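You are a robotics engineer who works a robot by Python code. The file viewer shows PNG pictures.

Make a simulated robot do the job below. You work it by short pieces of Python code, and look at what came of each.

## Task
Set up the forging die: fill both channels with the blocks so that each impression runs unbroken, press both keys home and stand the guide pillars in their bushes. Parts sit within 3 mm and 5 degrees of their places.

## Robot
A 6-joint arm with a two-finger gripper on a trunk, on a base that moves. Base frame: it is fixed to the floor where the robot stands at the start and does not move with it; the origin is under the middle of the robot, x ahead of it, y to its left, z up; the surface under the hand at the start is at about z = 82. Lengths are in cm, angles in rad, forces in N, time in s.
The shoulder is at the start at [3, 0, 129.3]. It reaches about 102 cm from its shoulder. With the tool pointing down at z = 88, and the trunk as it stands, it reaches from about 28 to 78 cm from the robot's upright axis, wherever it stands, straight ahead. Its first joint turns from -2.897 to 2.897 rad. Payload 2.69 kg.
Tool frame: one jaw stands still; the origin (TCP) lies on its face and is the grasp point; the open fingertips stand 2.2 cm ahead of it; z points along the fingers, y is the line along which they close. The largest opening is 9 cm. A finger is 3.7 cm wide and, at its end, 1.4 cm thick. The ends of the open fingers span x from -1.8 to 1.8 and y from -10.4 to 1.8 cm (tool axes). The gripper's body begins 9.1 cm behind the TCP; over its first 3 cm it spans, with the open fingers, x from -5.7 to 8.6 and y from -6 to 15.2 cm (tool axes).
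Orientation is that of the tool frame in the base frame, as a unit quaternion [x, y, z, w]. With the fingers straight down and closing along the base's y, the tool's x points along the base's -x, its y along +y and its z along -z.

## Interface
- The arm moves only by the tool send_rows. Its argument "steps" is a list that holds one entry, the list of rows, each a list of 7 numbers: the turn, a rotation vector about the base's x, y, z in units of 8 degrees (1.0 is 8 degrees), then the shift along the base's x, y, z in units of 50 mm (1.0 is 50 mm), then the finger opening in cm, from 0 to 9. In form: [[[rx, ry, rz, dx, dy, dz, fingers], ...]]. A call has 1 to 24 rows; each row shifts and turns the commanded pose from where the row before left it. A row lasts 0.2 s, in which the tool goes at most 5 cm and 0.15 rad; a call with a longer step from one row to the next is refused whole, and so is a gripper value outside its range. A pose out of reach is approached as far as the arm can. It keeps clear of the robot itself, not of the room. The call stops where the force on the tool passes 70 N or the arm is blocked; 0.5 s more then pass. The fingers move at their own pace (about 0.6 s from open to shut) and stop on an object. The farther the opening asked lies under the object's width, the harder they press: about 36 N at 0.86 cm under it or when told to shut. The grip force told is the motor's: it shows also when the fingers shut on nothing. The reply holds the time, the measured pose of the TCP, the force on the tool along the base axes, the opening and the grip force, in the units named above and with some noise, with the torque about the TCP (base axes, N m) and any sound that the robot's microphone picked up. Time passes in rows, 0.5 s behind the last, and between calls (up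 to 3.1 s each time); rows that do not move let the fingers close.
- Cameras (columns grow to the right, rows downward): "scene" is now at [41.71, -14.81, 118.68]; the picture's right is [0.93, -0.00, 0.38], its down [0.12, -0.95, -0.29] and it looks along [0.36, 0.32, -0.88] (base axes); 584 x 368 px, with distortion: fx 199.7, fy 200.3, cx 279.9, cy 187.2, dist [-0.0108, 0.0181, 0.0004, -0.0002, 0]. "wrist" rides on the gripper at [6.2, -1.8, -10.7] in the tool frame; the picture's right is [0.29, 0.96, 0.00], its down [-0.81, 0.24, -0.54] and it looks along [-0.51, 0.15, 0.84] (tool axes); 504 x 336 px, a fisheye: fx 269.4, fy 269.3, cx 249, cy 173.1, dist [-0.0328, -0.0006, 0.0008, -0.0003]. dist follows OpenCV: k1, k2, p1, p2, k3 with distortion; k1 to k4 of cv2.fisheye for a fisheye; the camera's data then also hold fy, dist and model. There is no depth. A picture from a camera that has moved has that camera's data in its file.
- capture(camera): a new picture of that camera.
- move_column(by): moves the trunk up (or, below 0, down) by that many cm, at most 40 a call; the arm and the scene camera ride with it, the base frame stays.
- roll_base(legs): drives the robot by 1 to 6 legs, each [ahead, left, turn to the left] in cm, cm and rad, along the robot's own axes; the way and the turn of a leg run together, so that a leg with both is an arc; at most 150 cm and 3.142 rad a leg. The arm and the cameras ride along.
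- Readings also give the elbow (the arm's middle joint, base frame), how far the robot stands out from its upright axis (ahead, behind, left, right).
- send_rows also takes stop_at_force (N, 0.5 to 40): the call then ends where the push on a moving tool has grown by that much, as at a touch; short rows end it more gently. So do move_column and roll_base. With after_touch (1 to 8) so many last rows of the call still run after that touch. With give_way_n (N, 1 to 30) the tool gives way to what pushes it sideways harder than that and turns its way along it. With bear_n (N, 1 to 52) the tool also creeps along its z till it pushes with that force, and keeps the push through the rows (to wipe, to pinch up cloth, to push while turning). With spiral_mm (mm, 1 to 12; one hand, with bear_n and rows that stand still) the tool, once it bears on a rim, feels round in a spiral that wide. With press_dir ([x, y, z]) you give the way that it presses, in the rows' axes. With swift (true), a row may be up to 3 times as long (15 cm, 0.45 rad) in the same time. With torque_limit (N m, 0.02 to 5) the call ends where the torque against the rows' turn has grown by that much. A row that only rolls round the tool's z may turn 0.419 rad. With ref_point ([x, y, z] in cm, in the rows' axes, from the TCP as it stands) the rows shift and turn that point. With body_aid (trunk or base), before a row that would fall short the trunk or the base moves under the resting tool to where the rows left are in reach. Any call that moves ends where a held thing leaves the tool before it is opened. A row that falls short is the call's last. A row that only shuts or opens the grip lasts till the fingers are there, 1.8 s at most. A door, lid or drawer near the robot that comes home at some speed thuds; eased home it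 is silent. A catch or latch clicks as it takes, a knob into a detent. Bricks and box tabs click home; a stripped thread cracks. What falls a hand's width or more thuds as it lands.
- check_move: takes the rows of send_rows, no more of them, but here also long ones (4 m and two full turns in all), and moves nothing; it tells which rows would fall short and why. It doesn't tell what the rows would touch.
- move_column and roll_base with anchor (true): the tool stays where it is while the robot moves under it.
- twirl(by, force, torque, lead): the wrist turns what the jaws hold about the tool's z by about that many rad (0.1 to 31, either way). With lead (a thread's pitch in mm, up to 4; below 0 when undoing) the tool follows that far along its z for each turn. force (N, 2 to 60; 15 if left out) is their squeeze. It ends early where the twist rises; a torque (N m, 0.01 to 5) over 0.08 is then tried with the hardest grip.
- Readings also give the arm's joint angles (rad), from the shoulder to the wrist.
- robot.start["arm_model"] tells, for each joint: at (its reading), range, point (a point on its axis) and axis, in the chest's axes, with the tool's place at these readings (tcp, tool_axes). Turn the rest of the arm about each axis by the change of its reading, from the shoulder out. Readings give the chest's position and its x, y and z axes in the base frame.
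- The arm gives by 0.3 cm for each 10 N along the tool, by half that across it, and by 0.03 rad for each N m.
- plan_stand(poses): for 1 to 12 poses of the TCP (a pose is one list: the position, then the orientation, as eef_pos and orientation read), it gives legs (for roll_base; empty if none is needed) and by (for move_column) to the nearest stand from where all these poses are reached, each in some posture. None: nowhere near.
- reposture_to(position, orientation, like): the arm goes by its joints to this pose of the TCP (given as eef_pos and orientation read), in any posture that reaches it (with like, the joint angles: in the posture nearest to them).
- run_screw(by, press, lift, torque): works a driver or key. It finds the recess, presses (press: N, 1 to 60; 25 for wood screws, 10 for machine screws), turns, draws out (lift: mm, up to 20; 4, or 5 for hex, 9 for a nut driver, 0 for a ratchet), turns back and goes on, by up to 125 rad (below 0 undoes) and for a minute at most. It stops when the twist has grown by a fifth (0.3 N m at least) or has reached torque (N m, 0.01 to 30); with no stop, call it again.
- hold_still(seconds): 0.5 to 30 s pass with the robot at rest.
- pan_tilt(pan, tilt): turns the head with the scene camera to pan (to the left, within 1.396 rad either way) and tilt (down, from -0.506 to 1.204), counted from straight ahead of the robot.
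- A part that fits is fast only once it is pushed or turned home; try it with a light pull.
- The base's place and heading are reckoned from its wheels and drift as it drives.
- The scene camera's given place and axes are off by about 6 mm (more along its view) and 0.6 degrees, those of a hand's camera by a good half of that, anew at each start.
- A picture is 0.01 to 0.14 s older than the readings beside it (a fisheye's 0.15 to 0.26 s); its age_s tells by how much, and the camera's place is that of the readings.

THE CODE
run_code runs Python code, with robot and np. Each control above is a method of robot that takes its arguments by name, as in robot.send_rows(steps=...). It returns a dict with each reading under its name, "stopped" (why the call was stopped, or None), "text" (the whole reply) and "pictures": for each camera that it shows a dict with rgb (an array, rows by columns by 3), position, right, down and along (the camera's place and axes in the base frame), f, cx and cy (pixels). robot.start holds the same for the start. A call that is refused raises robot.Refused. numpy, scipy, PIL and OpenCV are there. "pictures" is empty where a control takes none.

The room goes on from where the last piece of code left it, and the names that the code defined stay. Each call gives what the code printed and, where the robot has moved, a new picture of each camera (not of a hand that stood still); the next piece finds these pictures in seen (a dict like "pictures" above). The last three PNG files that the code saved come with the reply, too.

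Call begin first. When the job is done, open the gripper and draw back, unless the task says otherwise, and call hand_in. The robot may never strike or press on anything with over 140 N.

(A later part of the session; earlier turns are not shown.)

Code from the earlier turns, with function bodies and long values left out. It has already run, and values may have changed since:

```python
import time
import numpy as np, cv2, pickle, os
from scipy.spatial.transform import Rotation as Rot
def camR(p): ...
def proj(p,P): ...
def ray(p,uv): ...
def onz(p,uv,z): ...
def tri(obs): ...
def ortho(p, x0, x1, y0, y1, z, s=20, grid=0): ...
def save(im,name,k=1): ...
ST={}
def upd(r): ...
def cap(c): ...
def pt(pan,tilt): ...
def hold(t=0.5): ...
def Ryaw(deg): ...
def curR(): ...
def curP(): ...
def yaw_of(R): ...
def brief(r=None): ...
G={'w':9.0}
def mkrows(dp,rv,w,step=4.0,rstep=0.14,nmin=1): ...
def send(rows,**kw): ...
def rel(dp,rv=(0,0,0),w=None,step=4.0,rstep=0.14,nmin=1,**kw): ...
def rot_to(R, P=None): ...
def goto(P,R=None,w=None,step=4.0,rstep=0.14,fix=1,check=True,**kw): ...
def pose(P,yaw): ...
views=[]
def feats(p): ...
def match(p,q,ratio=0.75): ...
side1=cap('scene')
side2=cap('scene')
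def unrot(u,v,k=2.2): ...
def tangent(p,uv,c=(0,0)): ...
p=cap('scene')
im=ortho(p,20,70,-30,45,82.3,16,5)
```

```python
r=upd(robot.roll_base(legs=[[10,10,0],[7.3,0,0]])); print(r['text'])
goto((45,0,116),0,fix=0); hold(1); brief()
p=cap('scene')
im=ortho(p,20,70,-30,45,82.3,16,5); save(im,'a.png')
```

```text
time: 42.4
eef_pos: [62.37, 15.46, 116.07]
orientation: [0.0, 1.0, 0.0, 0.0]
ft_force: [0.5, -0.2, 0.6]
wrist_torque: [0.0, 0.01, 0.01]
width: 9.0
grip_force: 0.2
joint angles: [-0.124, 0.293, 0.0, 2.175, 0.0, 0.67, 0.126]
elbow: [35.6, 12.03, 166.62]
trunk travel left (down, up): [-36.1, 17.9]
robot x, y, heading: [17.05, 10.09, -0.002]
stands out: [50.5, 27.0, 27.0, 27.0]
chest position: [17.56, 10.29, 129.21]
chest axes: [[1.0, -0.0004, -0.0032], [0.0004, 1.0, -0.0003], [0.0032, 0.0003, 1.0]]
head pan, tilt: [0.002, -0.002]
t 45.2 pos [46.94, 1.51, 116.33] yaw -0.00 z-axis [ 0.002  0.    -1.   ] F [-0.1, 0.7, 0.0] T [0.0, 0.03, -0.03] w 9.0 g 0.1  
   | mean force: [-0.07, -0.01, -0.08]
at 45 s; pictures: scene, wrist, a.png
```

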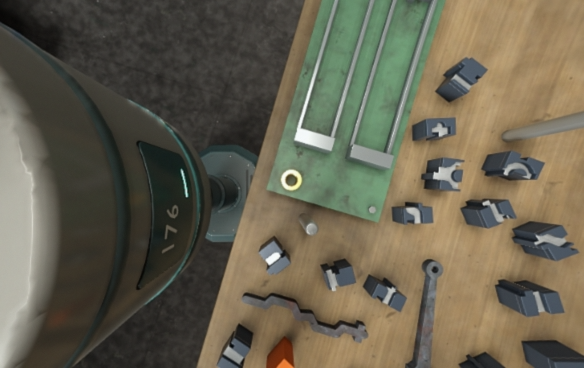

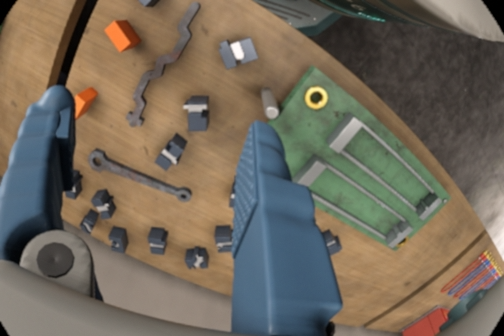

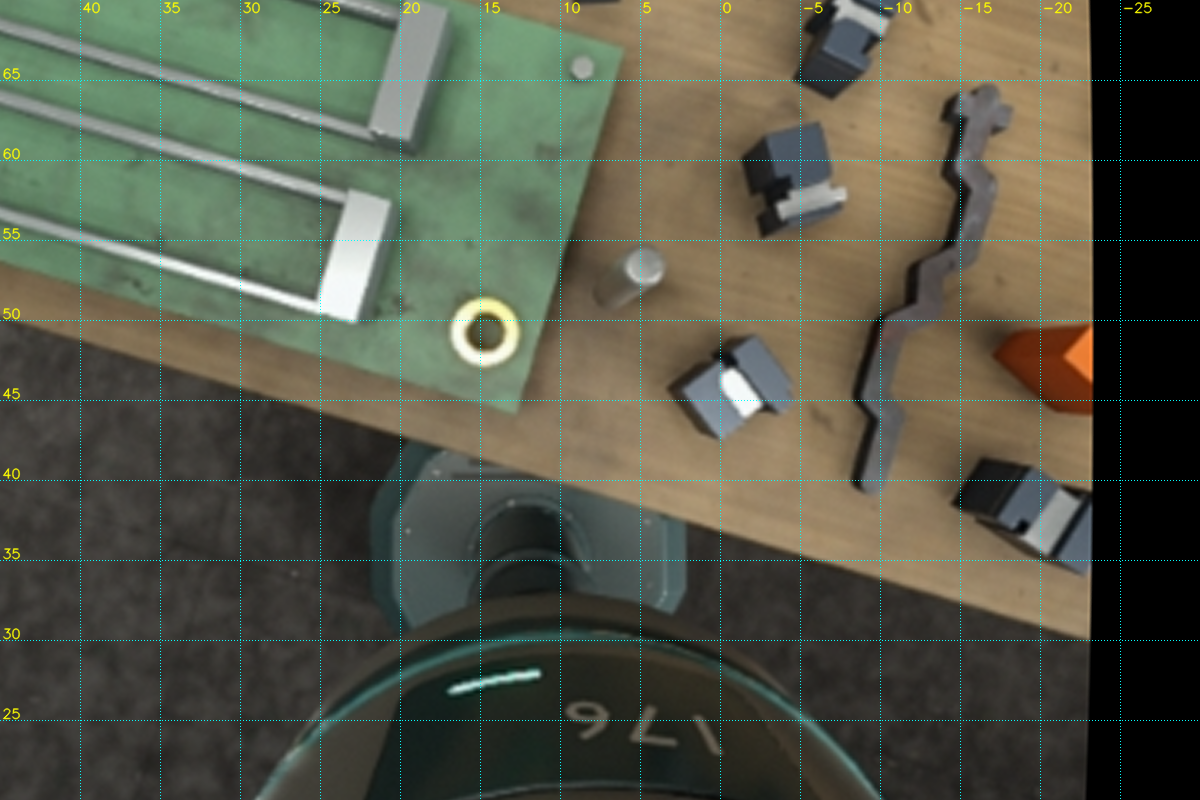

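```python
STD=('time','eef_pos','orientation','ft_force','wrist_torque','width','grip_force','joint angles','elbow','trunk travel left (down, up)','robot x, y, heading','stands out','chest position','chest axes','head pan, tilt',"joints allow a turn about the tool's z of")
def extra(r): return [l for l in r['text'].split('\n') if l.split(':')[0] not in STD]
def send(rows,quiet=False,**kw):
    r=None
    for i in range(0,len(rows),24):
        r=upd(robot.send_rows(steps=[rows[i:i+24]],**kw))
        for l in extra(r):
            if not quiet and not l.startswith('mean force'): print('   >',l)
        if r['stopped']: break
    G['w']=rows[-1][6]
    return r
goto((60,5,108),0)
for i in range(5):
    r=hold(0.5); p=cap('scene'); q=cap('wrist')
    print(r['eef_pos'],r['orientation'],p['position'],p['along'],p['right'],q['position'],q['along'],r['chest position'],r['robot x, y, heading'],r['head pan, tilt'])
print(robot.capture(camera='scene')['text'])
```

```text
[60.12, 5.15, 107.83] [0.001, 1.0, 0.0, -0.001] [ 60.09  16.6  114.56] [-4.1e-03  8.0e-04 -1.0e+00] [ 1.     -0.0019 -0.0041] [ 53.99   3.15 118.41] [ 0.5123  0.1531 -0.845 ] [17.48, 10.16, 129.16] [17.04, 10.09, -0.002] [0.002, -0.002]
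[60.12, 5.15, 107.83] [0.001, 1.0, 0.0, -0.001] [ 60.09  16.6  114.56] [-4.e-03  8.e-04 -1.e+00] [ 1.     -0.0019 -0.004 ] [ 53.99   3.15 118.41] [ 0.5124  0.1531 -0.845 ] [17.48, 10.16, 129.16] [17.04, 10.09, -0.002] [0.002, -0.002]
[60.14, 5.11, 107.82] [0.001, 1.0, 0.0, -0.001] [ 60.11  16.56 114.55] [-4.e-03  8.e-04 -1.e+00] [ 1.     -0.0019 -0.004 ] [ 54.     3.11 118.4 ] [ 0.5124  0.1531 -0.845 ] [17.48, 10.16, 129.16] [17.04, 10.09, -0.002] [0.002, -0.002]
[60.13, 5.12, 107.82] [0.001, 1.0, 0.0, -0.001] [ 60.1   16.57 114.55] [-4.e-03  8.e-04 -1.e+00] [ 1.     -0.0019 -0.004 ] [ 54.     3.12 118.4 ] [ 0.5123  0.1531 -0.845 ] [17.48, 10.16, 129.16] [17.04, 10.09, -0.002] [0.002, -0.002]
[60.13, 5.12, 107.82] [0.001, 1.0, 0.0, -0.001] [ 60.1   16.57 114.55] [-4.e-03  8.e-04 -1.e+00] [ 1.     -0.0019 -0.004 ] [ 54.     3.12 118.4 ] [ 0.5124  0.1531 -0.845 ] [17.48, 10.16, 129.16] [17.04, 10.09, -0.002] [0.002, -0.002]
taken
at 50 s; pictures: scene, wrist
```

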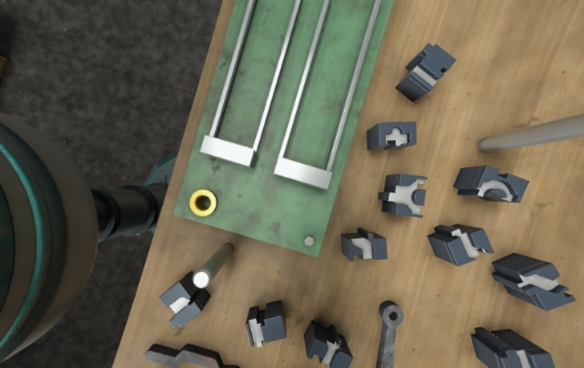

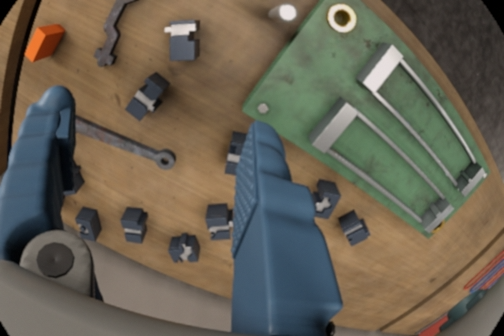

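```python
k=1.6
print('pillar2 top',tri([(views[1],((1805-934)/k,168/k)),(views[2],(870/k,(1043-589)/k)),(views[3],((1188-934)/k,(751-589)/k))]))
print('pillar1 top',tri([(views[0],(462/k,132/k)),(views[1],((1346-934)/k,352/k)),(p,(201.5,279))]))
print('stop corner',tri([(views[2],(396/k,(1031-589)/k)),(views[1],((1331-934)/k,215/k)),(p,(201,151))]))
```

```text
pillar2 top (array([92.23059158, 22.99794574, 93.28075807]), [1.2233431219379136, 1.2006046384686573, 1.2124455500413633])
pillar1 top (array([51.5194839 ,  6.86047557, 93.38289667]), [0.8395412669238415, 0.6023803271531498, 1.432018008753288])
stop corner (array([49.2947553 , 21.09068456, 87.7801327 ]), [0.554216828038237, 1.8412391851725884, 2.900436071341444])
at 50 s; pictures: none, as the robot has not moved
```

```python
CAL=[]
def Rt(yaw,tx=0,ty=0): return Ryaw(yaw)*Rot.from_euler('xy',[tx,ty],degrees=True)
def shot(L=None,both=True):
    hold(0.5); a=cap('scene'); b=cap('wrist') if both else None
    if L is not None:
        L.append(a)
        if both: L.append(b)
    return a,b
for P,R in (((64,5,104),Rt(0)),((64,5,106),Rt(0,20,0)),((64,15,106),Rt(0,-20,0)),((66,5,106),Rt(0,0,22)),((68,5,106),Rt(0,0,-22)),
            ((66,10,104),Rt(-45)),((62,10,104),Rt(-90)),((68,10,106),Rt(-90,20,0)),((66,10,106),Rt(-90,0,22)),((66,20,104),Rt(-140)),((66,10,112),Rt(-60)),
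            ((68,5,104),Rt(45)),((76,10,104),Rt(90)),((76,10,106),Rt(90,-20,0)),((76,10,106),Rt(90,0,20)),((76,20,104),Rt(150)),((70,10,112),Rt(60))):
    r=goto(P,R,fix=0)
    if r['stopped']: break
    shot(CAL); print(ST['eef_pos'],ST['joint angles'])
```

```text
[63.9, 4.96, 104.01] [0.119, 0.578, 0.0, 2.166, -0.002, 0.396, -0.115]
[64.06, 5.04, 105.87] [-0.066, 0.564, 0.0, 2.173, -0.721, 0.538, 0.709]
[63.86, 14.91, 106.07] [0.079, 0.56, 0.0, 2.176, 0.716, 0.543, -0.719]
[66.16, 5.16, 105.89] [0.094, 0.733, 0.0, 1.803, -0.038, 0.984, -0.068]
   > out of reach, approached as far as the arm can: row 6 (row 6: the arm can't take that pose from this posture; short by 0.2 cm and 0.087 rad)
[67.61, 4.92, 106.07] [0.129, 0.517, 0.0, 2.26, 0.449, 0.08, -0.569]
[66.17, 9.91, 104.12] [0.003, 0.6, 0.0, 2.114, -0.014, 0.422, 0.798]
[61.85, 9.95, 103.88] [0.005, 0.55, 0.0, 2.244, 0.002, 0.34, 1.56]
[68.12, 10.23, 105.87] [0.002, 0.74, 0.0, 1.772, 0.0, 0.974, 1.567]
[65.81, 9.82, 106.18] [0.201, 0.604, 0.0, 2.084, 0.658, 0.646, 0.803]
[66.12, 19.98, 103.92] [-0.209, 0.62, 0.0, 2.079, 0.0, 0.443, 2.651]
[66.03, 9.98, 112.19] [0.005, 0.433, 0.0, 2.098, 0.003, 0.606, 1.037]
[68.05, 4.8, 103.91] [0.113, 0.634, 0.0, 2.039, 0.009, 0.469, -0.902]
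[75.95, 10.06, 104.17] [0.0, 0.742, 0.0, 1.784, 0.0, 0.607, -1.573]
[75.95, 10.01, 106.1] [0.003, 0.88, 0.0, 1.464, 0.0, 1.141, -1.574]
[75.93, 10.13, 105.82] [-0.143, 0.747, 0.0, 1.761, -0.517, 0.752, -1.028]
[76.14, 20.06, 104.04] [-0.175, 0.761, 0.0, 1.745, -0.002, 0.635, -2.435]
[69.97, 9.84, 111.88] [0.005, 0.504, 0.0, 1.97, -0.002, 0.663, -1.056]
at 90 s; pictures: scene, wrist
```

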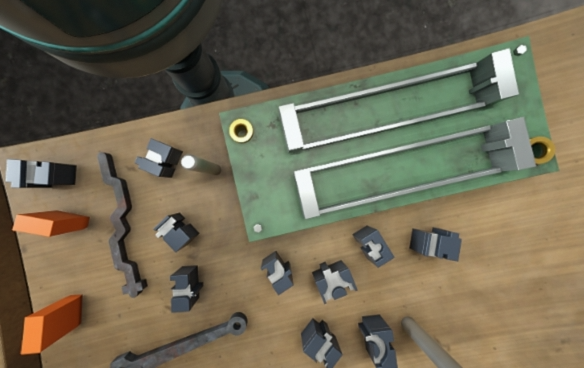

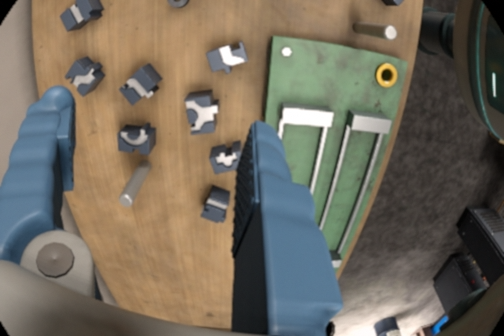

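```python
lib3=r'''
import scipy.sparse as sp, scipy.sparse.linalg as spl
sift=cv2.SIFT_create(contrastThreshold=0.006)
WMASK=np.ones((336,504),np.uint8)
cv2.fillPoly(WMASK,[np.array([(0,160),(20,100),(55,80),(82,95),(82,200),(105,260),(110,295),(225,320),(226,160),(250,115),(280,120),(300,175),(322,185),(330,230),(350,300),(345,336),(0,336)])],0)
def ofeats(p,z=83.5,s=12):
    if 'okp' in p: return
    x0,x1,y0,y1=30,108,-36,70
    xs=x1-(np.arange(int((x1-x0)*s))+.5)/s; ys=y1-(np.arange(int((y1-y0)*s))+.5)/s
    X,Y=np.meshgrid(xs,ys,indexing='ij'); W=np.stack([X,Y,np.full_like(X,z)],-1)
    uv=proj(p,W).astype(np.float32)
    g=cv2.cvtColor(p['rgb'],cv2.COLOR_RGB2GRAY)
    im=cv2.remap(g,uv[...,0],uv[...,1],cv2.INTER_CUBIC)
    m0=WMASK if p['model']!='radial' else np.ones(g.shape,np.uint8)
    m=cv2.remap(m0,uv[...,0],uv[...,1],cv2.INTER_NEAREST)
    D=W-p['position']; D/=np.linalg.norm(D,axis=-1,keepdims=True)
    m&=((D@p['along']>0.5)&(D[...,2]<-0.55)).astype(np.uint8); m=cv2.erode(m,np.ones((15,15),np.uint8))
    kp=[k for k in sift.detect(im,m) if k.size<14]
    if not kp: p['okp']=np.zeros((0,2)); p['ode']=np.zeros((0,128),np.float32); p['oxy']=np.zeros((0,2)); return
    seenp={}
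    for k in kp: k.angle=0; seenp[(round(k.pt[0],1),round(k.pt[1],1))]=k
    kp,de=sift.compute(im,list(seenp.values()))
    pts=np.array([k.pt for k in kp])-0.25
    w=np.stack([x1-(pts[:,1]+.5)/s,y1-(pts[:,0]+.5)/s,np.full(len(pts),z)],-1)
    p['okp']=proj(p,w); p['ode']=de; p['oxy']=w[:,:2]
def tri2(p,a,q,b):
    r1=ray(p,a); r2=ray(q,b); o1=np.array(p['position']); o2=np.array(q['position']); d=o2-o1
    c=(r1*r2).sum(1); d1=r1@d; d2=r2@d; den=np.maximum(1-c*c,1e-9)
    t1=(d1-c*d2)/den; t2=(c*d1-d2)/den
    A=o1+r1*t1[:,None]; B=o2+r2*t2[:,None]
    return (A+B)/2,np.linalg.norm(A-B,axis=1)
def omatch(p,q,tol=1.2):
    if len(p['okp'])<3 or len(q['okp'])<3: return []
    m=cv2.BFMatcher().knnMatch(p['ode'],q['ode'],k=2)
    m=np.array([(a.queryIdx,a.trainIdx) for a,b in m if a.distance<0.7*b.distance]).reshape(-1,2)
    if len(m)==0: return m
    X,e=tri2(p,p['okp'][m[:,0]],q,q['okp'][m[:,1]])
    ok=(e<tol)&(np.linalg.norm(p['oxy'][m[:,0]]-q['oxy'][m[:,1]],axis=1)<3.5)
    return m[ok]
def tracks(V,tol=1.2,minlen=3):
    par={}
    def f(a):
        while par.setdefault(a,a)!=a: par[a]=par[par[a]]; a=par[a]
        return a
    for v in V: ofeats(v)
    for i in range(len(V)):
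        for j in range(i):
            for a,b in omatch(V[i],V[j],tol): par[f((i,a))]=f((j,b))
    T={}
    for a in list(par): T.setdefault(f(a),[]).append(a)
    return [t for t in T.values() if len(t)>=minlen and len({i for i,_ in t})==len(t)]
def moved(p,he,dv=None):
    # he: mount error in the camera's axes (rotvec, shift); dv: error of the hand's pose in base axes, about the TCP
    R=camR(p).T; o=np.array(p['position'])+R@he[3:6]; R=R@Rot.from_rotvec(he[:3]).as_matrix()
    if dv is not None:
        D=Rot.from_rotvec(dv[:3]).as_matrix(); c=p['eef'][0]; o=c+D@(o-c)+dv[3:6]; R=D@R
    q={k:p[k] for k in('rgb','f','fy','cx','cy','dist','model','eef','cam','pt','width','id') if k in p}
    q.update(position=o,right=R[:,0],down=R[:,1],along=R[:,2]); return q
def ba(V,T,stop,HE0=None,sp_=0.05,sr=0.002,iters=12,she=(0.02,1.0),sig=0.35):
    ns=max(stop)+1; cam=[0 if v['cam']=='scene' else 1 for v in V]
    he=np.zeros((2,6)) if HE0 is None else HE0.copy(); he0=he.copy(); dv=np.zeros((ns,6))
    V0=[moved(v,he[cam[i]]) for i,v in enumerate(V)]
    X=np.array([tri([(V0[i],V[i]['okp'][a]) for i,a in t])[0] for t in T])
    keep=(X[:,2]>79)&(X[:,2]<95); T=[t for t,k in zip(T,keep) if k]; X=X[keep]
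    ob=[[(k,a) for k,t in enumerate(T) for j,a in t if j==i] for i in range(len(V))]
    ob=[np.array(o,int).reshape(-1,2) for o in ob]
    N=12+6*ns+3*len(X)
    for it in range(iters):
        rows=[];cols=[];vals=[];res=[];n=0;E=[]
        for i,v in enumerate(V):
            k=ob[i][:,0]
            if len(k)==0: continue
            c=cam[i]; s=stop[i]; q=moved(v,he[c],dv[s]); u=proj(q,X[k]); e=u-v['okp'][ob[i][:,1]]
            en=np.linalg.norm(e,axis=1); E.append(en)
            sc=max(3.0*0.6**it,0.5); w=(1/np.sqrt(1+(en/sc)**2)/sig)[:,None]
            idx=n+np.arange(2*len(k))
            for d in range(6):
                h=np.zeros(6);h[d]=1e-5
                for col,qq in((6*c+d,moved(v,he[c]+h,dv[s])),(12+6*s+d,moved(v,he[c],dv[s]+h))):
                    rows.append(idx);cols.append(np.full(len(idx),col));vals.append(((proj(qq,X[k])-u)/1e-5*w).ravel())
            for d in range(3):
                h=np.zeros(3);h[d]=1e-5
                rows.append(idx);cols.append(np.repeat(12+6*ns+3*k+d,2));vals.append(((proj(q,X[k]+h)-u)/1e-5*w).ravel())
            res.append((e*w).ravel()); n+=len(idx)
        pw=np.r_[np.tile([1/she[0]]*3+[1/she[1]]*3,2),np.tile([1/sr]*3+[1/sp_]*3,ns)]
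        rows.append(n+np.arange(len(pw)));cols.append(np.arange(len(pw)));vals.append(pw);res.append(pw*np.r_[(he-he0).ravel(),dv.ravel()]);n+=len(pw)
        J=sp.csr_matrix((np.concatenate(vals),(np.concatenate(rows),np.concatenate(cols))),shape=(n,N)); r=np.concatenate(res)
        H=(J.T@J+sp.eye(N)*1e-2).tocsc(); d=spl.spsolve(H,-J.T@r)
        he+=d[:12].reshape(2,6); dv+=d[12:12+6*ns].reshape(ns,6); X+=d[12+6*ns:].reshape(-1,3)
    E=np.concatenate(E)
    return he,dv,X,T,np.median(E),[len(o) for o in ob]
'''
open('lib3.py','w').write(lib3); exec(lib3)
t0=time.time(); T=tracks(CAL); print(len(T),time.time()-t0)
he,dv,X,T2,med,cnt=ba(CAL,T,[i//2 for i in range(len(CAL))]); print(time.time()-t0)
np.set_printoptions(suppress=True,linewidth=170,precision=4)
print(he,med,cnt); print(dv)
h,b=np.histogram(X[:,2],np.arange(80,92,0.1)); print([(round(b[k],1),int(h[k])) for k in range(len(h)) if h[k]>4])
```

```text
3593 149.40885519981384
210.65681385993958
[[ 0.0033  0.0035  0.0076 -0.3502  0.0878  0.5521]
 [-0.0033  0.0062  0.0063  0.2953 -0.1348 -0.9152]] 0.38207502644114555 [917, 429, 691, 473, 544, 241, 492, 439, 986, 391, 911, 507, 1130, 502, 626, 446, 795, 520, 1198, 295, 1125, 554, 852, 329, 1011, 387, 786, 287, 937, 409, 981, 242, 1146, 359]
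[[ 0.0005  0.0015 -0.0004 -0.0473 -0.0415 -0.0389]
 [ 0.      0.0037 -0.0004 -0.0116 -0.0147 -0.0225]
 [-0.0002  0.0002 -0.0007 -0.0023  0.187   0.0724]
 [ 0.0009  0.0003  0.0001 -0.0117 -0.0288 -0.0059]
 [-0.0004  0.0011 -0.0004  0.0164 -0.07    0.019 ]
 [-0.0008 -0.0001 -0.0002  0.0172  0.0367 -0.0545]
 [-0.0007  0.0001 -0.0001 -0.0629 -0.0317 -0.0604]
 [ 0.0006  0.0004  0.0002  0.0859 -0.0594 -0.0429]
 [-0.0006 -0.0023 -0.0006 -0.0199 -0.078  -0.0524]
 [ 0.0005  0.0003  0.0002  0.0136  0.0616 -0.0584]
 [-0.0006 -0.0008 -0.      0.0078 -0.0103  0.128 ]
 [ 0.0002  0.0007  0.0008 -0.0753 -0.0573 -0.0382]
 [-0.0002 -0.0011  0.0006  0.0179 -0.0185 -0.0229]
 [ 0.0012 -0.0028  0.0006 -0.0002  0.0054  0.0785]
 [ 0.0004  0.0001  0.0015  0.0072 -0.0043 -0.0032]
 [ 0.0005 -0.0006  0.0004  0.0812  0.0639 -0.0472]
 [-0.0005  0.0002  0.0007 -0.0158  0.0598  0.1491]]
[(np.float64(80.3), 5), (np.float64(80.4), 5), (np.float64(80.5), 8), (np.float64(80.6), 8), (np.float64(80.7), 15), (np.float64(80.8), 18), (np.float64(80.9), 43), (np.float64(81.0), 70), (np.float64(81.1), 119), (np.float64(81.2), 301), (np.float64(81.3), 536), (np.float64(81.4), 435), (np.float64(81.5), 150), (np.float64(81.6), 81), (np.float64(81.7), 52), (np.float64(81.8), 31), (np.float64(81.9), 24), (np.float64(82.0), 29), (np.float64(82.1), 18), (np.float64(82.2), 20), (np.float64(82.3), 20), (np.float64(82.4), 18), (np.float64(82.5), 24), (np.float64(82.6), 34), (np.float64(82.7), 52), (np.float64(82.8), 89), (np.float64(82.9), 26), (np.float64(83.0), 16), (np.float64(83.1), 7), (np.float64(83.2), 7), (np.float64(83.3), 9), (np.float64(83.4), 5), (np.float64(83.5), 7), (np.float64(83.6), 9), (np.float64(83.7), 10), (np.float64(83.8), 16), (np.float64(83.9), 12), (np.float64(84.0), 20), (np.float64(84.1), 24), (np.float64(84.2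), 44), (np.float64(84.3), 97), (np.float64(84.4), 115), (np.float64(84.5), 68), (np.float64(84.6), 58), (np.float64(84.7), 70), (np.float64(84.8), 46), (np.float64(84.9), 47), (np.float64(85.0), 60), (np.float64(85.1), 46), (np.float64(85.2), 45), (np.float64(85.3), 62), (np.float64(85.4), 43), (np.float64(85.5), 36), (np.float64(85.6), 12), (np.float64(85.7), 11), (np.float64(85.8), 12), (np.float64(85.9), 7), (np.float64(86.0), 5), (np.float64(86.1), 5), (np.float64(86.3), 5), (np.float64(87.1), 5), (np.float64(87.2), 6), (np.float64(87.7), 5)]
at 90 s; pictures: none, as the robot has not moved
```

```python
src=open('lib3.py').read()
src=src.replace("q.update(position=o,right=R[:,0],down=R[:,1],along=R[:,2]); return q",
"""q.update(position=o,right=R[:,0],down=R[:,1],along=R[:,2])
    if len(he)>6:
        q['f']=p['f']*(1+he[6]); q['fy']=p['fy']*(1+he[6]); q['cx']=p['cx']+100*he[7]; q['cy']=p['cy']+100*he[8]; d=np.array(p['dist'],float); d[0]+=he[9]; q['dist']=d
    return q""")
src=src.replace("she=(0.02,1.0)","she=(0.02,1.0,1e-6)").replace("he=np.zeros((2,6))","he=np.zeros((2,10))").replace("N=12+6*ns","N=20+6*ns")
src=src.replace("""            for d in range(6):
                h=np.zeros(6);h[d]=1e-5
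                for col,qq in((6*c+d,moved(v,he[c]+h,dv[s])),(12+6*s+d,moved(v,he[c],dv[s]+h))):
""","""            for d in range(10):
                h=np.zeros(10);h[d]=1e-5
                for col,qq in[(10*c+d,moved(v,he[c]+h,dv[s]))]+([(20+6*s+d,moved(v,he[c],dv[s]+h[:6]))] if d<6 else []):
""")
src=src.replace("12+6*ns","20+6*ns").replace("[1/she[1]]*3,2)","[1/she[1]]*3+[1/she[2]]*4,2)").replace("d[:12].reshape(2,6); dv+=d[12:","d[:20].reshape(2,10); dv+=d[20:")
src=src.replace("d=spl.spsolve(H,-J.T@r)","""g=-J.T@r; m=20+6*ns
        C=H[m:,m:].tobsr(blocksize=(3,3)); C.sort_indices(); Ci=sp.bsr_matrix((np.linalg.inv(C.data),C.indices,C.indptr),shape=C.shape).tocsr()
        B=H[:m,m:].toarray(); BC=(Ci.T@B.T).T; Sm=H[:m,:m].toarray()-BC@B.T
        d1=np.linalg.solve(Sm,g[:m]-BC@g[m:]); d=np.r_[d1,Ci@(g[m:]-B.T@d1)]; G['cov']=np.sqrt(np.diag(np.linalg.inv(Sm)))""")
open('lib3.py','w').write(src); exec(src)
def plane(X,z0,tol=0.25):
    c=np.array([0,0,z0]); A=np.c_[X[:,0]-70,X[:,1]-10,np.ones(len(X))]
    for i in range(8):
        m=np.abs(A@c-X[:,2])<tol; c=np.linalg.lstsq(A[m],X[m,2],rcond=None)[0]
    return c,int(m.sum()),float(np.std((A@c-X[:,2])[m]))
def mode(z):
    h,b=np.histogram(z,np.arange(80,83.5,0.1)); return b[h.argmax()]+0.05
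stop=[i//2 for i in range(len(CAL))]
Ts=[[a for a in t if a[0]%2==0] for t in T]; Ts=[t for t in Ts if len(t)>=4]
Tw=[[a for a in t if a[0]%2==1] for t in T]; Tw=[t for t in Tw if len(t)>=4]
for name,TT,si in (('scene',Ts,1e-6),('scene+f',Ts,0.02),('wrist',Tw,1e-6),('wrist+f',Tw,0.02),('both+f',T,0.02)):
    t0=time.time(); he,dv,X,T2,med,cnt=ba(CAL,TT,stop,she=(0.02,1,si),iters=8)
    print(name,len(TT),'med',med,'plane',plane(X,mode(X[:,2])),'dv rms',dv.std(0),time.time()-t0); print(he); print(G['cov'][:20].reshape(2,10))
```

```text
scene 1882 med 0.24806253377209903 plane (array([ 0.0004, -0.0003, 81.9638]), 991, 0.08252808001441715) dv rms [0.0002 0.0002 0.0002 0.0061 0.0084 0.0055] 23.981555938720703
[[ 0.0029  0.0034  0.003  -0.3384  0.2262  0.6372 -0.     -0.     -0.      0.    ]
 [ 0.      0.      0.      0.      0.      0.      0.      0.      0.      0.    ]]
[[0.0005 0.0005 0.0017 0.0186 0.0206 0.0553 0.     0.     0.     0.    ]
 [0.02   0.02   0.02   0.995  0.995  0.995  0.     0.     0.     0.    ]]
scene+f 1882 med 0.24611818182684336 plane (array([-0.0001, -0.0004, 81.9801]), 990, 0.08189586849608425) dv rms [0.0002 0.0002 0.0001 0.0051 0.0078 0.0049] 19.5340359210968
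[[ 0.003   0.0034  0.0031 -0.3859  0.1841  0.6431  0.0002 -0.0033 -0.0034  0.0001]
 [ 0.      0.      0.      0.      0.      0.      0.      0.      0.      0.    ]]
[[0.0005 0.0005 0.0017 0.0202 0.022  0.0623 0.0007 0.0005 0.0006 0.0004]
 [0.02   0.02   0.02   0.995  0.995  0.995  0.02   0.02   0.02   0.02  ]]
wrist 675 med 0.2646828971791446 plane (array([-0.0017, -0.003 , 81.8333]), 306, 0.09815630908012438) dv rms [0.0008 0.0006 0.0009 0.0455 0.0544 0.0531] 4.443395137786865
[[ 0.      0.      0.      0.      0.      0.      0.      0.      0.      0.    ]
 [-0.0023  0.0071  0.0031  0.2942  0.0204 -0.7414  0.      0.      0.     -0.    ]]
[[0.02   0.02   0.02   0.995  0.995  0.995  0.     0.     0.     0.    ]
 [0.0006 0.001  0.0016 0.0257 0.033  0.0633 0.     0.     0.     0.    ]]
wrist+f 675 med 0.26437251439350895 plane (array([-0.0011, -0.0023, 81.9139]), 304, 0.09526758001033195) dv rms [0.0007 0.0005 0.0009 0.0471 0.0527 0.0533] 4.171183109283447
[[ 0.      0.      0.      0.      0.      0.      0.      0.      0.      0.    ]
 [-0.0033  0.0091  0.0034  0.2858  0.0212 -0.876   0.0048  0.0035  0.0022 -0.0009]]
[[0.02   0.02   0.02   0.995  0.995  0.995  0.02   0.02   0.02   0.02  ]
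 [0.0009 0.0012 0.0016 0.0266 0.0351 0.0716 0.0011 0.002  0.003  0.0004]]
both+f 3593 med 0.3892408556273006 plane (array([-0.0029,  0.0003, 81.3615]), 1549, 0.10438399830632988) dv rms [0.0008 0.0015 0.0005 0.0418 0.066  0.0628] 38.639018058776855
[[ 0.0033  0.0037  0.0079 -0.3961  0.0198  0.6154 -0.0007 -0.0031 -0.0049  0.0006]
 [-0.0097  0.01    0.007   0.3054 -0.0857 -0.9741  0.003   0.0107  0.02   -0.0016]]
[[0.0005 0.0005 0.0017 0.0197 0.0209 0.0567 0.0004 0.0005 0.0005 0.0003]
 [0.0007 0.0011 0.0015 0.0244 0.0316 0.0618 0.0005 0.0015 0.0016 0.0003]]
at 90 s; pictures: none, as the robot has not moved
```

```python
he,dv,X,T2,med,cnt=ba(CAL,Ts,stop,she=(0.02,1,1e-6),sp_=0.015,sr=0.0003,iters=10)
print(he[0],G['cov'][:6],med,plane(X,mode(X[:,2])),dv.std(0))
HE={'scene':he[0,:6].copy()}
h,b=np.histogram(X[:,2],np.arange(80,92,0.1)); print([(float(round(b[k],1)),int(h[k])) for k in range(len(h)) if h[k]>8])
print('plate',plane(X[X[:,1]>5],85.0,0.2))
from scipy.optimize import least_squares
CS=[moved(v,HE['scene']) if v['cam']=='scene' else v for v in CAL]
obs=[]
for t in T:
    a=[(i,k) for i,k in t if i%2==0]; b=[(i,k) for i,k in t if i%2==1]
    if len(a)>=4 and b:
        Xp,e=tri([(CS[i],CAL[i]['okp'][k]) for i,k in a])
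        if max(e)<0.8:
            for i,k in b: obs.append((i,*Xp,*CAL[i]['okp'][k]))
obs=np.array(obs); print(len(obs))
def fw(h):
    return np.concatenate([(proj(moved(CAL[i],h),obs[obs[:,0]==i,1:4])-obs[obs[:,0]==i,4:6]).ravel() for i in range(1,len(CAL),2)])
for n in (6,10):
    s_=least_squares(fw,np.zeros(n),loss='cauchy',f_scale=0.5); print(s_.x,np.median(np.abs(s_.fun)))
    if n==6: HE['wrist']=s_.x.copy()
for i in range(1,len(CAL),2):
    o=obs[obs[:,0]==i]; e=proj(moved(CAL[i],HE['wrist']),o[:,1:4])-o[:,4:6]; print(i,len(o),np.median(e,0),np.median(np.abs(e),0))
```

```text
[ 0.0029  0.0033  0.0032 -0.3364  0.2278  0.6449 -0.     -0.     -0.      0.    ] [0.0001 0.0001 0.0004 0.0054 0.0069 0.0182] 0.24530638176169955 (array([ 0.0005, -0.0003, 81.968 ]), 993, 0.08286359200335829) [0.0001 0.0001 0.0002 0.0039 0.0061 0.0047]
[(81.5, 9), (81.6, 15), (81.7, 31), (81.8, 127), (81.9, 494), (82.0, 276), (82.1, 61), (82.2, 29), (82.3, 15), (82.4, 9), (82.5, 10), (83.1, 9), (83.2, 21), (83.3, 75), (83.4, 35), (84.8, 26), (84.9, 101), (85.0, 78), (85.1, 29), (85.2, 39), (85.3, 28), (85.4, 26), (85.5, 24), (85.6, 20), (85.7, 28), (85.8, 35), (85.9, 29)]
plate (array([ 0.0006,  0.0007, 84.9926]), 230, 0.079426273414791)
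2484
[-0.002   0.0075  0.0027  0.4068  0.0572 -0.6195] 0.6839609455302877
[-0.0154  0.0149  0.0034  0.3641  0.193  -0.6807  0.0014  0.0168  0.0417 -0.0012] 0.6464265079059146
1 149 [0.7384 0.0285] [0.7829 0.4403]
3 177 [0.3498 0.2313] [0.3841 0.3168]
5 67 [ 0.2973 -0.0914] [0.342 0.255]
7 186 [ 0.1071 -0.1118] [0.2486 0.2873]
9 141 [0.9649 0.2675] [0.9695 0.3752]
11 179 [ 0.0622 -1.1623] [0.262  1.1684]
13 167 [-0.2294 -2.0151] [0.531  2.0151]
15 159 [-0.4379 -0.8388] [0.4969 0.8638]
17 182 [-0.7733 -1.3011] [0.7755 1.3011]
19 116 [-1.048  -1.4811] [1.0927 1.4811]
21 187 [ 0.395  -1.1403] [0.478  1.1403]
23 132 [1.0559 0.7221] [1.0594 0.7347]
25 153 [-0.2898  0.7182] [0.3275 0.7182]
27 91 [-0.3616  1.4908] [0.4438 1.4908]
29 146 [-0.2284  1.1689] [0.3715 1.1689]
31 104 [-1.3542  0.9065] [1.3542 0.9191]
33 148 [-0.0095  0.9127] [0.2703 0.9173]
at 90 s; pictures: none, as the robot has not moved
```

```python
for i in range(0,len(CAL),2):
    a,b=CAL[i],CAL[i+1]; Rw=camR(b); Re=Rot.from_quat(a['eef'][1]).as_matrix()
    print(i, (Re.T@(a['position']-a['eef'][0])).round(2), (Re.T@(b['position']-a['eef'][0])).round(2), Rot.from_matrix(Rw@camR(a).T).as_rotvec().round(4), a['pt'])
def fw2(h):
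    D=Rot.from_rotvec(h[6:9]).as_matrix(); c=np.array([70,10,82]); W=(obs[:,1:4]-c)@D.T+c+h[9:12]
    return np.concatenate([(proj(moved(CAL[i],h[:6]),W[obs[:,0]==i])-obs[obs[:,0]==i,4:6]).ravel() for i in range(1,len(CAL),2)])
s_=least_squares(fw2,np.zeros(12),loss='cauchy',f_scale=0.5); print(s_.x,np.median(np.abs(s_.fun)))
```

```text
0 [ 0.04 11.52 -6.78] [  6.16  -1.89 -10.84] [ 0.3937 -0.5255  1.8082] [0.002, -0.002]
2 [ 0.08 11.47 -6.81] [  6.23  -1.92 -10.79] [ 0.3924 -0.5262  1.8069] [0.002, -0.002]
4 [ 0.06 11.51 -6.74] [  6.18  -1.8  -10.75] [ 0.3936 -0.5242  1.8073] [0.002, -0.002]
6 [ 0.01 11.42 -6.74] [  6.04  -1.9  -10.66] [ 0.3915 -0.5245  1.8073] [0.002, -0.002]
8 [-0.09 11.51 -6.69] [  6.05  -1.96 -10.65] [ 0.3928 -0.5253  1.8078] [0.002, -0.002]
10 [ 0.12 11.47 -6.69] [  6.13  -1.86 -10.68] [ 0.392  -0.5255  1.8061] [0.002, -0.002]
12 [ 0.11 11.44 -6.78] [  6.07  -1.9  -10.69] [ 0.393  -0.5267  1.8041] [0.002, -0.002]
14 [-0.07 11.45 -6.8 ] [  6.07  -1.89 -10.74] [ 0.392  -0.5252  1.8057] [0.002, -0.002]
16 [ 0.12 11.58 -6.74] [  6.19  -1.69 -10.76] [ 0.3926 -0.5253  1.8072] [0.002, -0.002]
18 [-0.09 11.46 -6.69] [  5.99  -1.8  -10.61] [ 0.3927 -0.5267  1.8063] [0.002, -0.002]
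20 [ 0.04 11.49 -6.6 ] [  6.02  -1.8  -10.52] [ 0.3937 -0.5235  1.8061] [0.002, -0.002]
22 [-0.   11.61 -6.78] [  6.08  -1.93 -10.8 ] [ 0.3921 -0.5248  1.8072] [0.002, -0.002]
24 [-0.11 11.48 -6.69] [  6.03  -1.97 -10.63] [ 0.3933 -0.5264  1.8083] [0.002, -0.002]
26 [ 0.01 11.49 -6.68] [  6.21  -1.99 -10.69] [ 0.3925 -0.5256  1.8054] [0.002, -0.002]
28 [ 0.05 11.49 -6.78] [  6.22  -1.91 -10.74] [ 0.3944 -0.523   1.8055] [0.002, -0.002]
30 [ 0.02 11.61 -6.78] [  6.27  -1.82 -10.8 ] [ 0.393  -0.5244  1.8062] [0.002, -0.002]
32 [-0.03 11.53 -6.71] [  6.14  -1.9  -10.85] [ 0.3912 -0.5256  1.8074] [0.002, -0.002]
[-0.0026  0.0063  0.0056  0.3323  0.0035 -0.6273  0.     -0.0011 -0.0027  0.0551 -0.2045 -0.0271] 0.3323310137128317
at 90 s; pictures: none, as the robot has not moved
```

```python
def child(ps,pw,h):
    # wrist picture pw, posed from the corrected scene pose ps
    R=camR(ps).T; o=ps['position']+R@h[3:6]; R=R@Rot.from_rotvec(h[:3]).as_matrix()
    q={k:pw[k] for k in('rgb','f','fy','cx','cy','dist','model','eef','cam','pt','width','id') if k in pw}
    q.update(position=o,right=R[:,0],down=R[:,1],along=R[:,2]); return q
w0=moved(CAL[1],HE['wrist']); h0=np.r_[Rot.from_matrix(camR(CS[0])@camR(w0).T).as_rotvec(),camR(CS[0])@(w0['position']-CS[0]['position'])]
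def fw3(h): return np.concatenate([(proj(child(CS[i-1],CAL[i],h),obs[obs[:,0]==i,1:4])-obs[obs[:,0]==i,4:6]).ravel() for i in range(1,len(CAL),2)])
s_=least_squares(fw3,h0,loss='cauchy',f_scale=0.5); print(s_.x,np.median(np.abs(s_.fun))); HW=s_.x.copy()
for i in range(1,len(CAL),2):
    o=obs[obs[:,0]==i]; e=proj(child(CS[i-1],CAL[i],HW),o[:,1:4])-o[:,4:6]; print(i,len(o),np.median(e,0),np.median(np.abs(e),0))
# tool pose in the corrected scene camera's frame
A=[];B=[];Rr=[]
for i in range(0,len(CAL),2):
    c=CS[i]; Rc=camR(c).T; A.append(np.c_[Rc,np.eye(3)]); B.append(c['eef'][0]-c['position']); Rr.append(Rot.from_matrix(Rc.T)*Rot.from_quat(c['eef'][1]))
A=np.vstack(A);B=np.concatenate(B); x=np.linalg.lstsq(A,B,rcond=None)[0]; print('t in cam, world offset',x,'res',(A@x-B).reshape(-1,3).std(0))
x3=np.linalg.lstsq(A[:,:3],B,rcond=None)[0]; print(x3,(A[:,:3]@x3-B).reshape(-1,3).std(0))
Rm=Rot.concatenate(Rr).mean(); print(Rm.as_rotvec(),np.std([(Rm.inv()*r).as_rotvec() for r in Rr],0))
```

```text
[-0.3852  0.5291 -1.8106 -6.1323 12.8472 -5.2332] 0.5008060990144401
1 149 [0.3903 0.2453] [0.4141 0.3633]
3 177 [0.3822 0.3296] [0.4416 0.3839]
5 67 [ 0.4642 -0.0233] [0.474  0.2263]
7 186 [0.4466 0.1397] [0.4751 0.2447]
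9 141 [0.4445 0.037 ] [0.4812 0.29  ]
11 179 [ 0.2796 -0.4817] [0.3928 0.4957]
13 167 [-0.1313 -0.9606] [0.3014 0.9606]
15 159 [-0.0634 -1.0108] [0.2454 1.0186]
17 182 [-0.2158 -0.7411] [0.2483 0.7534]
19 116 [-0.7044 -0.8869] [0.7238 0.8945]
21 187 [ 0.1911 -0.5242] [0.3686 0.5519]
23 132 [-0.0151  0.7595] [0.2035 0.7987]
25 153 [-0.7508  0.7164] [0.7578 0.7164]
27 91 [-0.6949  0.7207] [0.7021 0.7255]
29 146 [-0.9763  0.7306] [0.9763 0.7617]
31 104 [-1.3414  0.1027] [1.3414 0.239 ]
33 148 [-0.0479  0.6471] [0.2258 0.6961]
t in cam, world offset [ 0.367  11.2949  5.9477  0.0216 -0.0114 -0.0973] res [0.0526 0.0549 0.058 ]
[ 0.3787 11.2989  6.0412] [0.0537 0.0579 0.0588]
[-0.0032  0.0067  3.1382] [0.001  0.0011 0.0014]
at 90 s; pictures: none, as the robot has not moved
```

```python
TC=x3.copy(); RC=Rm
def tcp_of(S):
    Rc=camR(S).T; return S['position']+Rc@TC, Rot.from_matrix(Rc)*RC
def S_(wait=0.5):
    if wait: hold(wait)
    p=cap('scene'); return moved(p,HE['scene'])
def look(x,y,zt,yaw):
    R=Ryaw(yaw); ty=R.as_matrix()[:,1]
    r=goto((x-11.4*ty[0],y-11.4*ty[1],zt),R,fix=0)
    return S_()
BL0=dict(A=(38,-18),B=(46,0),C=(58,-4),D=(67,-7),E=(72,7),F=(76,23),G=(78,15),H=(81,33),I=(86,8),J=(90,16),K=(94,3),L=(92,-8),M=(96,-19),N=(93,-27),O=(85,-22),P=(82,-30))
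CU={}
goto((70,10,105),0,fix=0); goto((70,15,100),-60,fix=0)
for n,yw in (('H',-75),('F',-75),('G',-75),('E',-75),('I',-90),('J',-90),('K',-90),('L',-100),('M',-110),('N',-110),('O',-110),('P',-110),('D',-150),('C',170)):
    CU[n]=look(*BL0[n],97.5,yw); print(n,ST['eef_pos'],CU[n]['position'].round(2),ST['stopped'])
def tile(ims,nc):
    while len(ims)%nc: ims=ims+[np.zeros_like(ims[0])]
    return np.vstack([np.hstack(ims[i:i+nc]) for i in range(0,len(ims),nc)])
def lab(im,t):
    im=np.ascontiguousarray(im); cv2.putText(im,t,(5,22),0,0.7,(255,255,0),2,cv2.LINE_AA); return im
save(tile([lab(ortho(CU[n],BL0[n][0]-5,BL0[n][0]+5,BL0[n][1]-5,BL0[n][1]+5,86.5,38),n) for n in sorted(CU)],4),'a.png')
```

```text
H [70.07, 30.52, 97.32] [ 80.84  33.78 103.5 ] None
F [65.0, 19.71, 97.55] [ 75.9   22.86 103.62] None
G [67.07, 12.0, 97.3] [ 77.83  15.28 103.43] None
E [60.82, 3.88, 97.76] [ 71.58   7.13 103.93] None
I [74.55, 8.19, 97.61] [ 85.77   8.6  103.66] None
J [78.49, 16.05, 97.19] [ 89.84  16.37 103.29] None
K [82.7, 2.95, 97.67] [ 93.93   3.27 103.72] None
L [80.79, -5.97, 97.39] [ 91.99  -7.45 103.53] None
M [85.33, -14.97, 97.68] [ 95.98 -18.55 103.78] None
N [82.34, -23.25, 97.6] [ 93.01 -26.64 103.63] None
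O [74.11, -18.24, 97.48] [ 84.98 -21.61 103.48] None
P [71.33, -25.9, 97.55] [ 82.12 -29.53 103.62] None
D [61.57, 2.8, 97.3] [ 67.6   -6.78 103.29] None
C [59.78, 7.34, 97.74] [ 58.1   -3.79 103.96] None
at 128 s; pictures: scene, wrist, a.png
```

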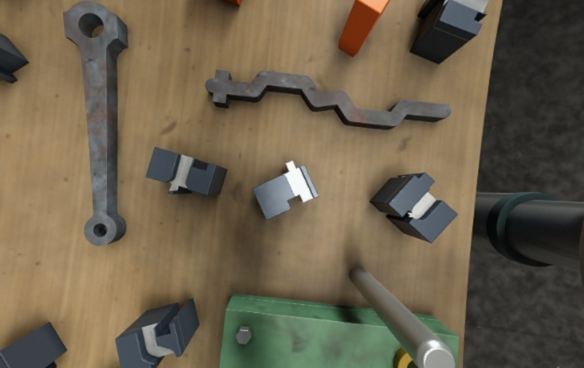

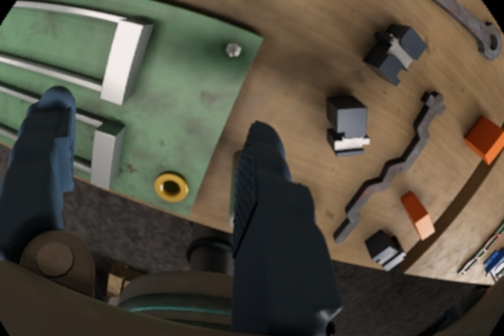

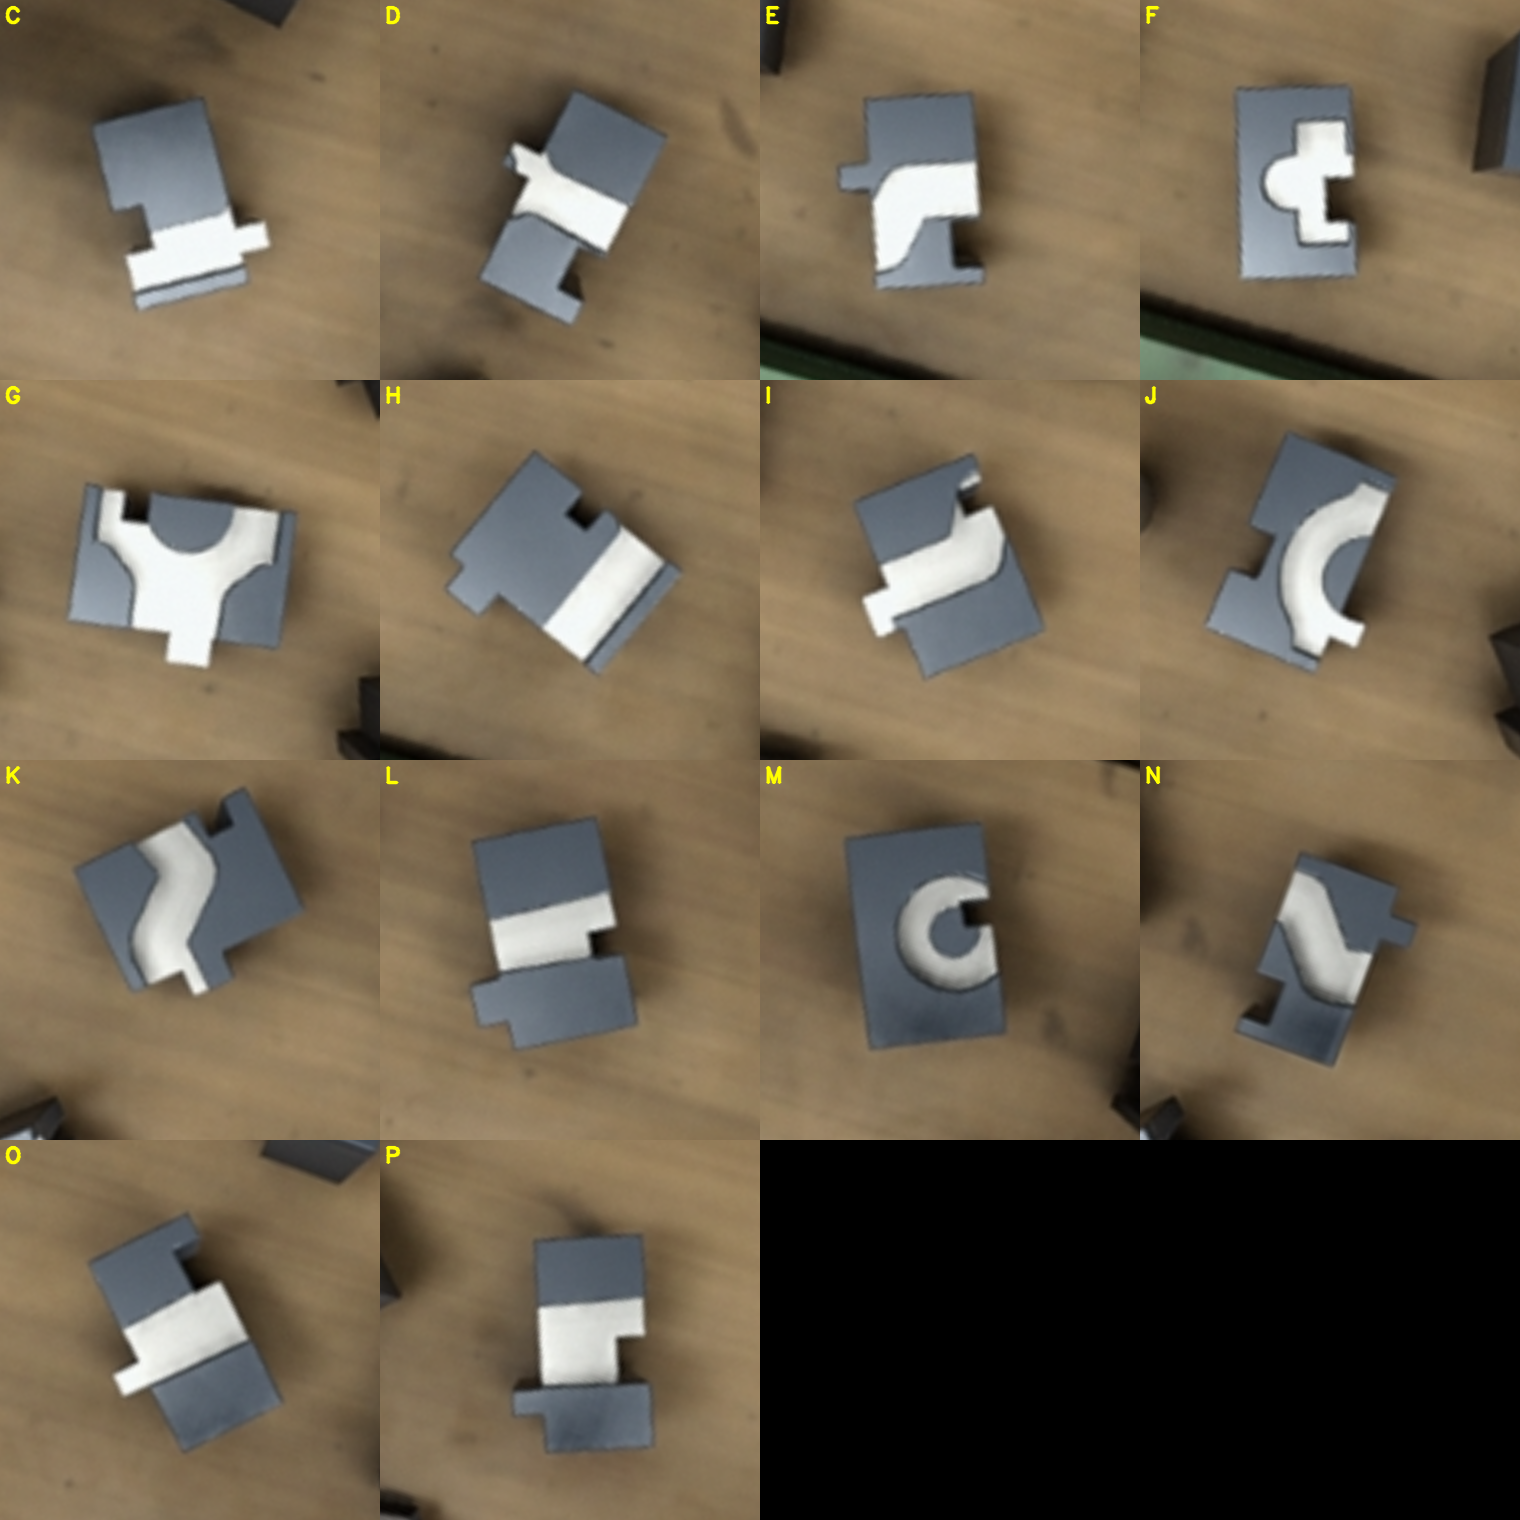

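```python
BL0.update(K1=(47,-19),K2=(61,-26),P1=(51.5,7),P2=(92,23))
for n,yw in (('B',100),('A',80),('K1',70),('K2',20)):
    CU[n]=look(*BL0[n],97.5,yw); print(n,ST['eef_pos'],CU[n]['position'].round(2),ST['stopped'])
DV=[]
goto((65,0,98),20,fix=0)
for x,y,yw in ((52,14,60),(54,22,60),(64,19,60),(57,35,60),(67,33,60),(61,50,60),(71,47,60),(74,53,60)):
    DV.append(look(x,y,97.5,yw)); print(ST['eef_pos'],ST['stopped'])
save(tile([lab(ortho(CU[n],BL0[n][0]-5,BL0[n][0]+5,BL0[n][1]-5,BL0[n][1]+5,86.5,38),n) for n in ('A','B','K1','K2')],4),'a.png')
save(tile([d['rgb'] for d in DV[:4]],2),'b.png',1.6);save(tile([d['rgb'] for d in DV[4:]],2),'c.png',1.6)
```

```text
B [57.23, 1.97, 97.45] [ 46.2   -0.39 103.61] None
A [49.27, -20.17, 97.55] [ 38.09 -18.49 103.55] None
K1 [57.66, -22.73, 97.43] [ 47.05 -19.23 103.59] None
K2 [64.81, -36.91, 97.53] [ 60.77 -26.36 103.51] None
[61.96, 8.48, 97.55] None
[63.93, 16.23, 97.72] None
[73.87, 13.17, 97.21] None
[67.05, 29.48, 97.64] None
[76.82, 27.35, 97.24] None
[70.89, 44.34, 97.55] None
[81.0, 41.09, 97.48] None
[83.66, 47.46, 97.39] None
at 154 s; pictures: scene, wrist, a.png, b.png, c.png
```

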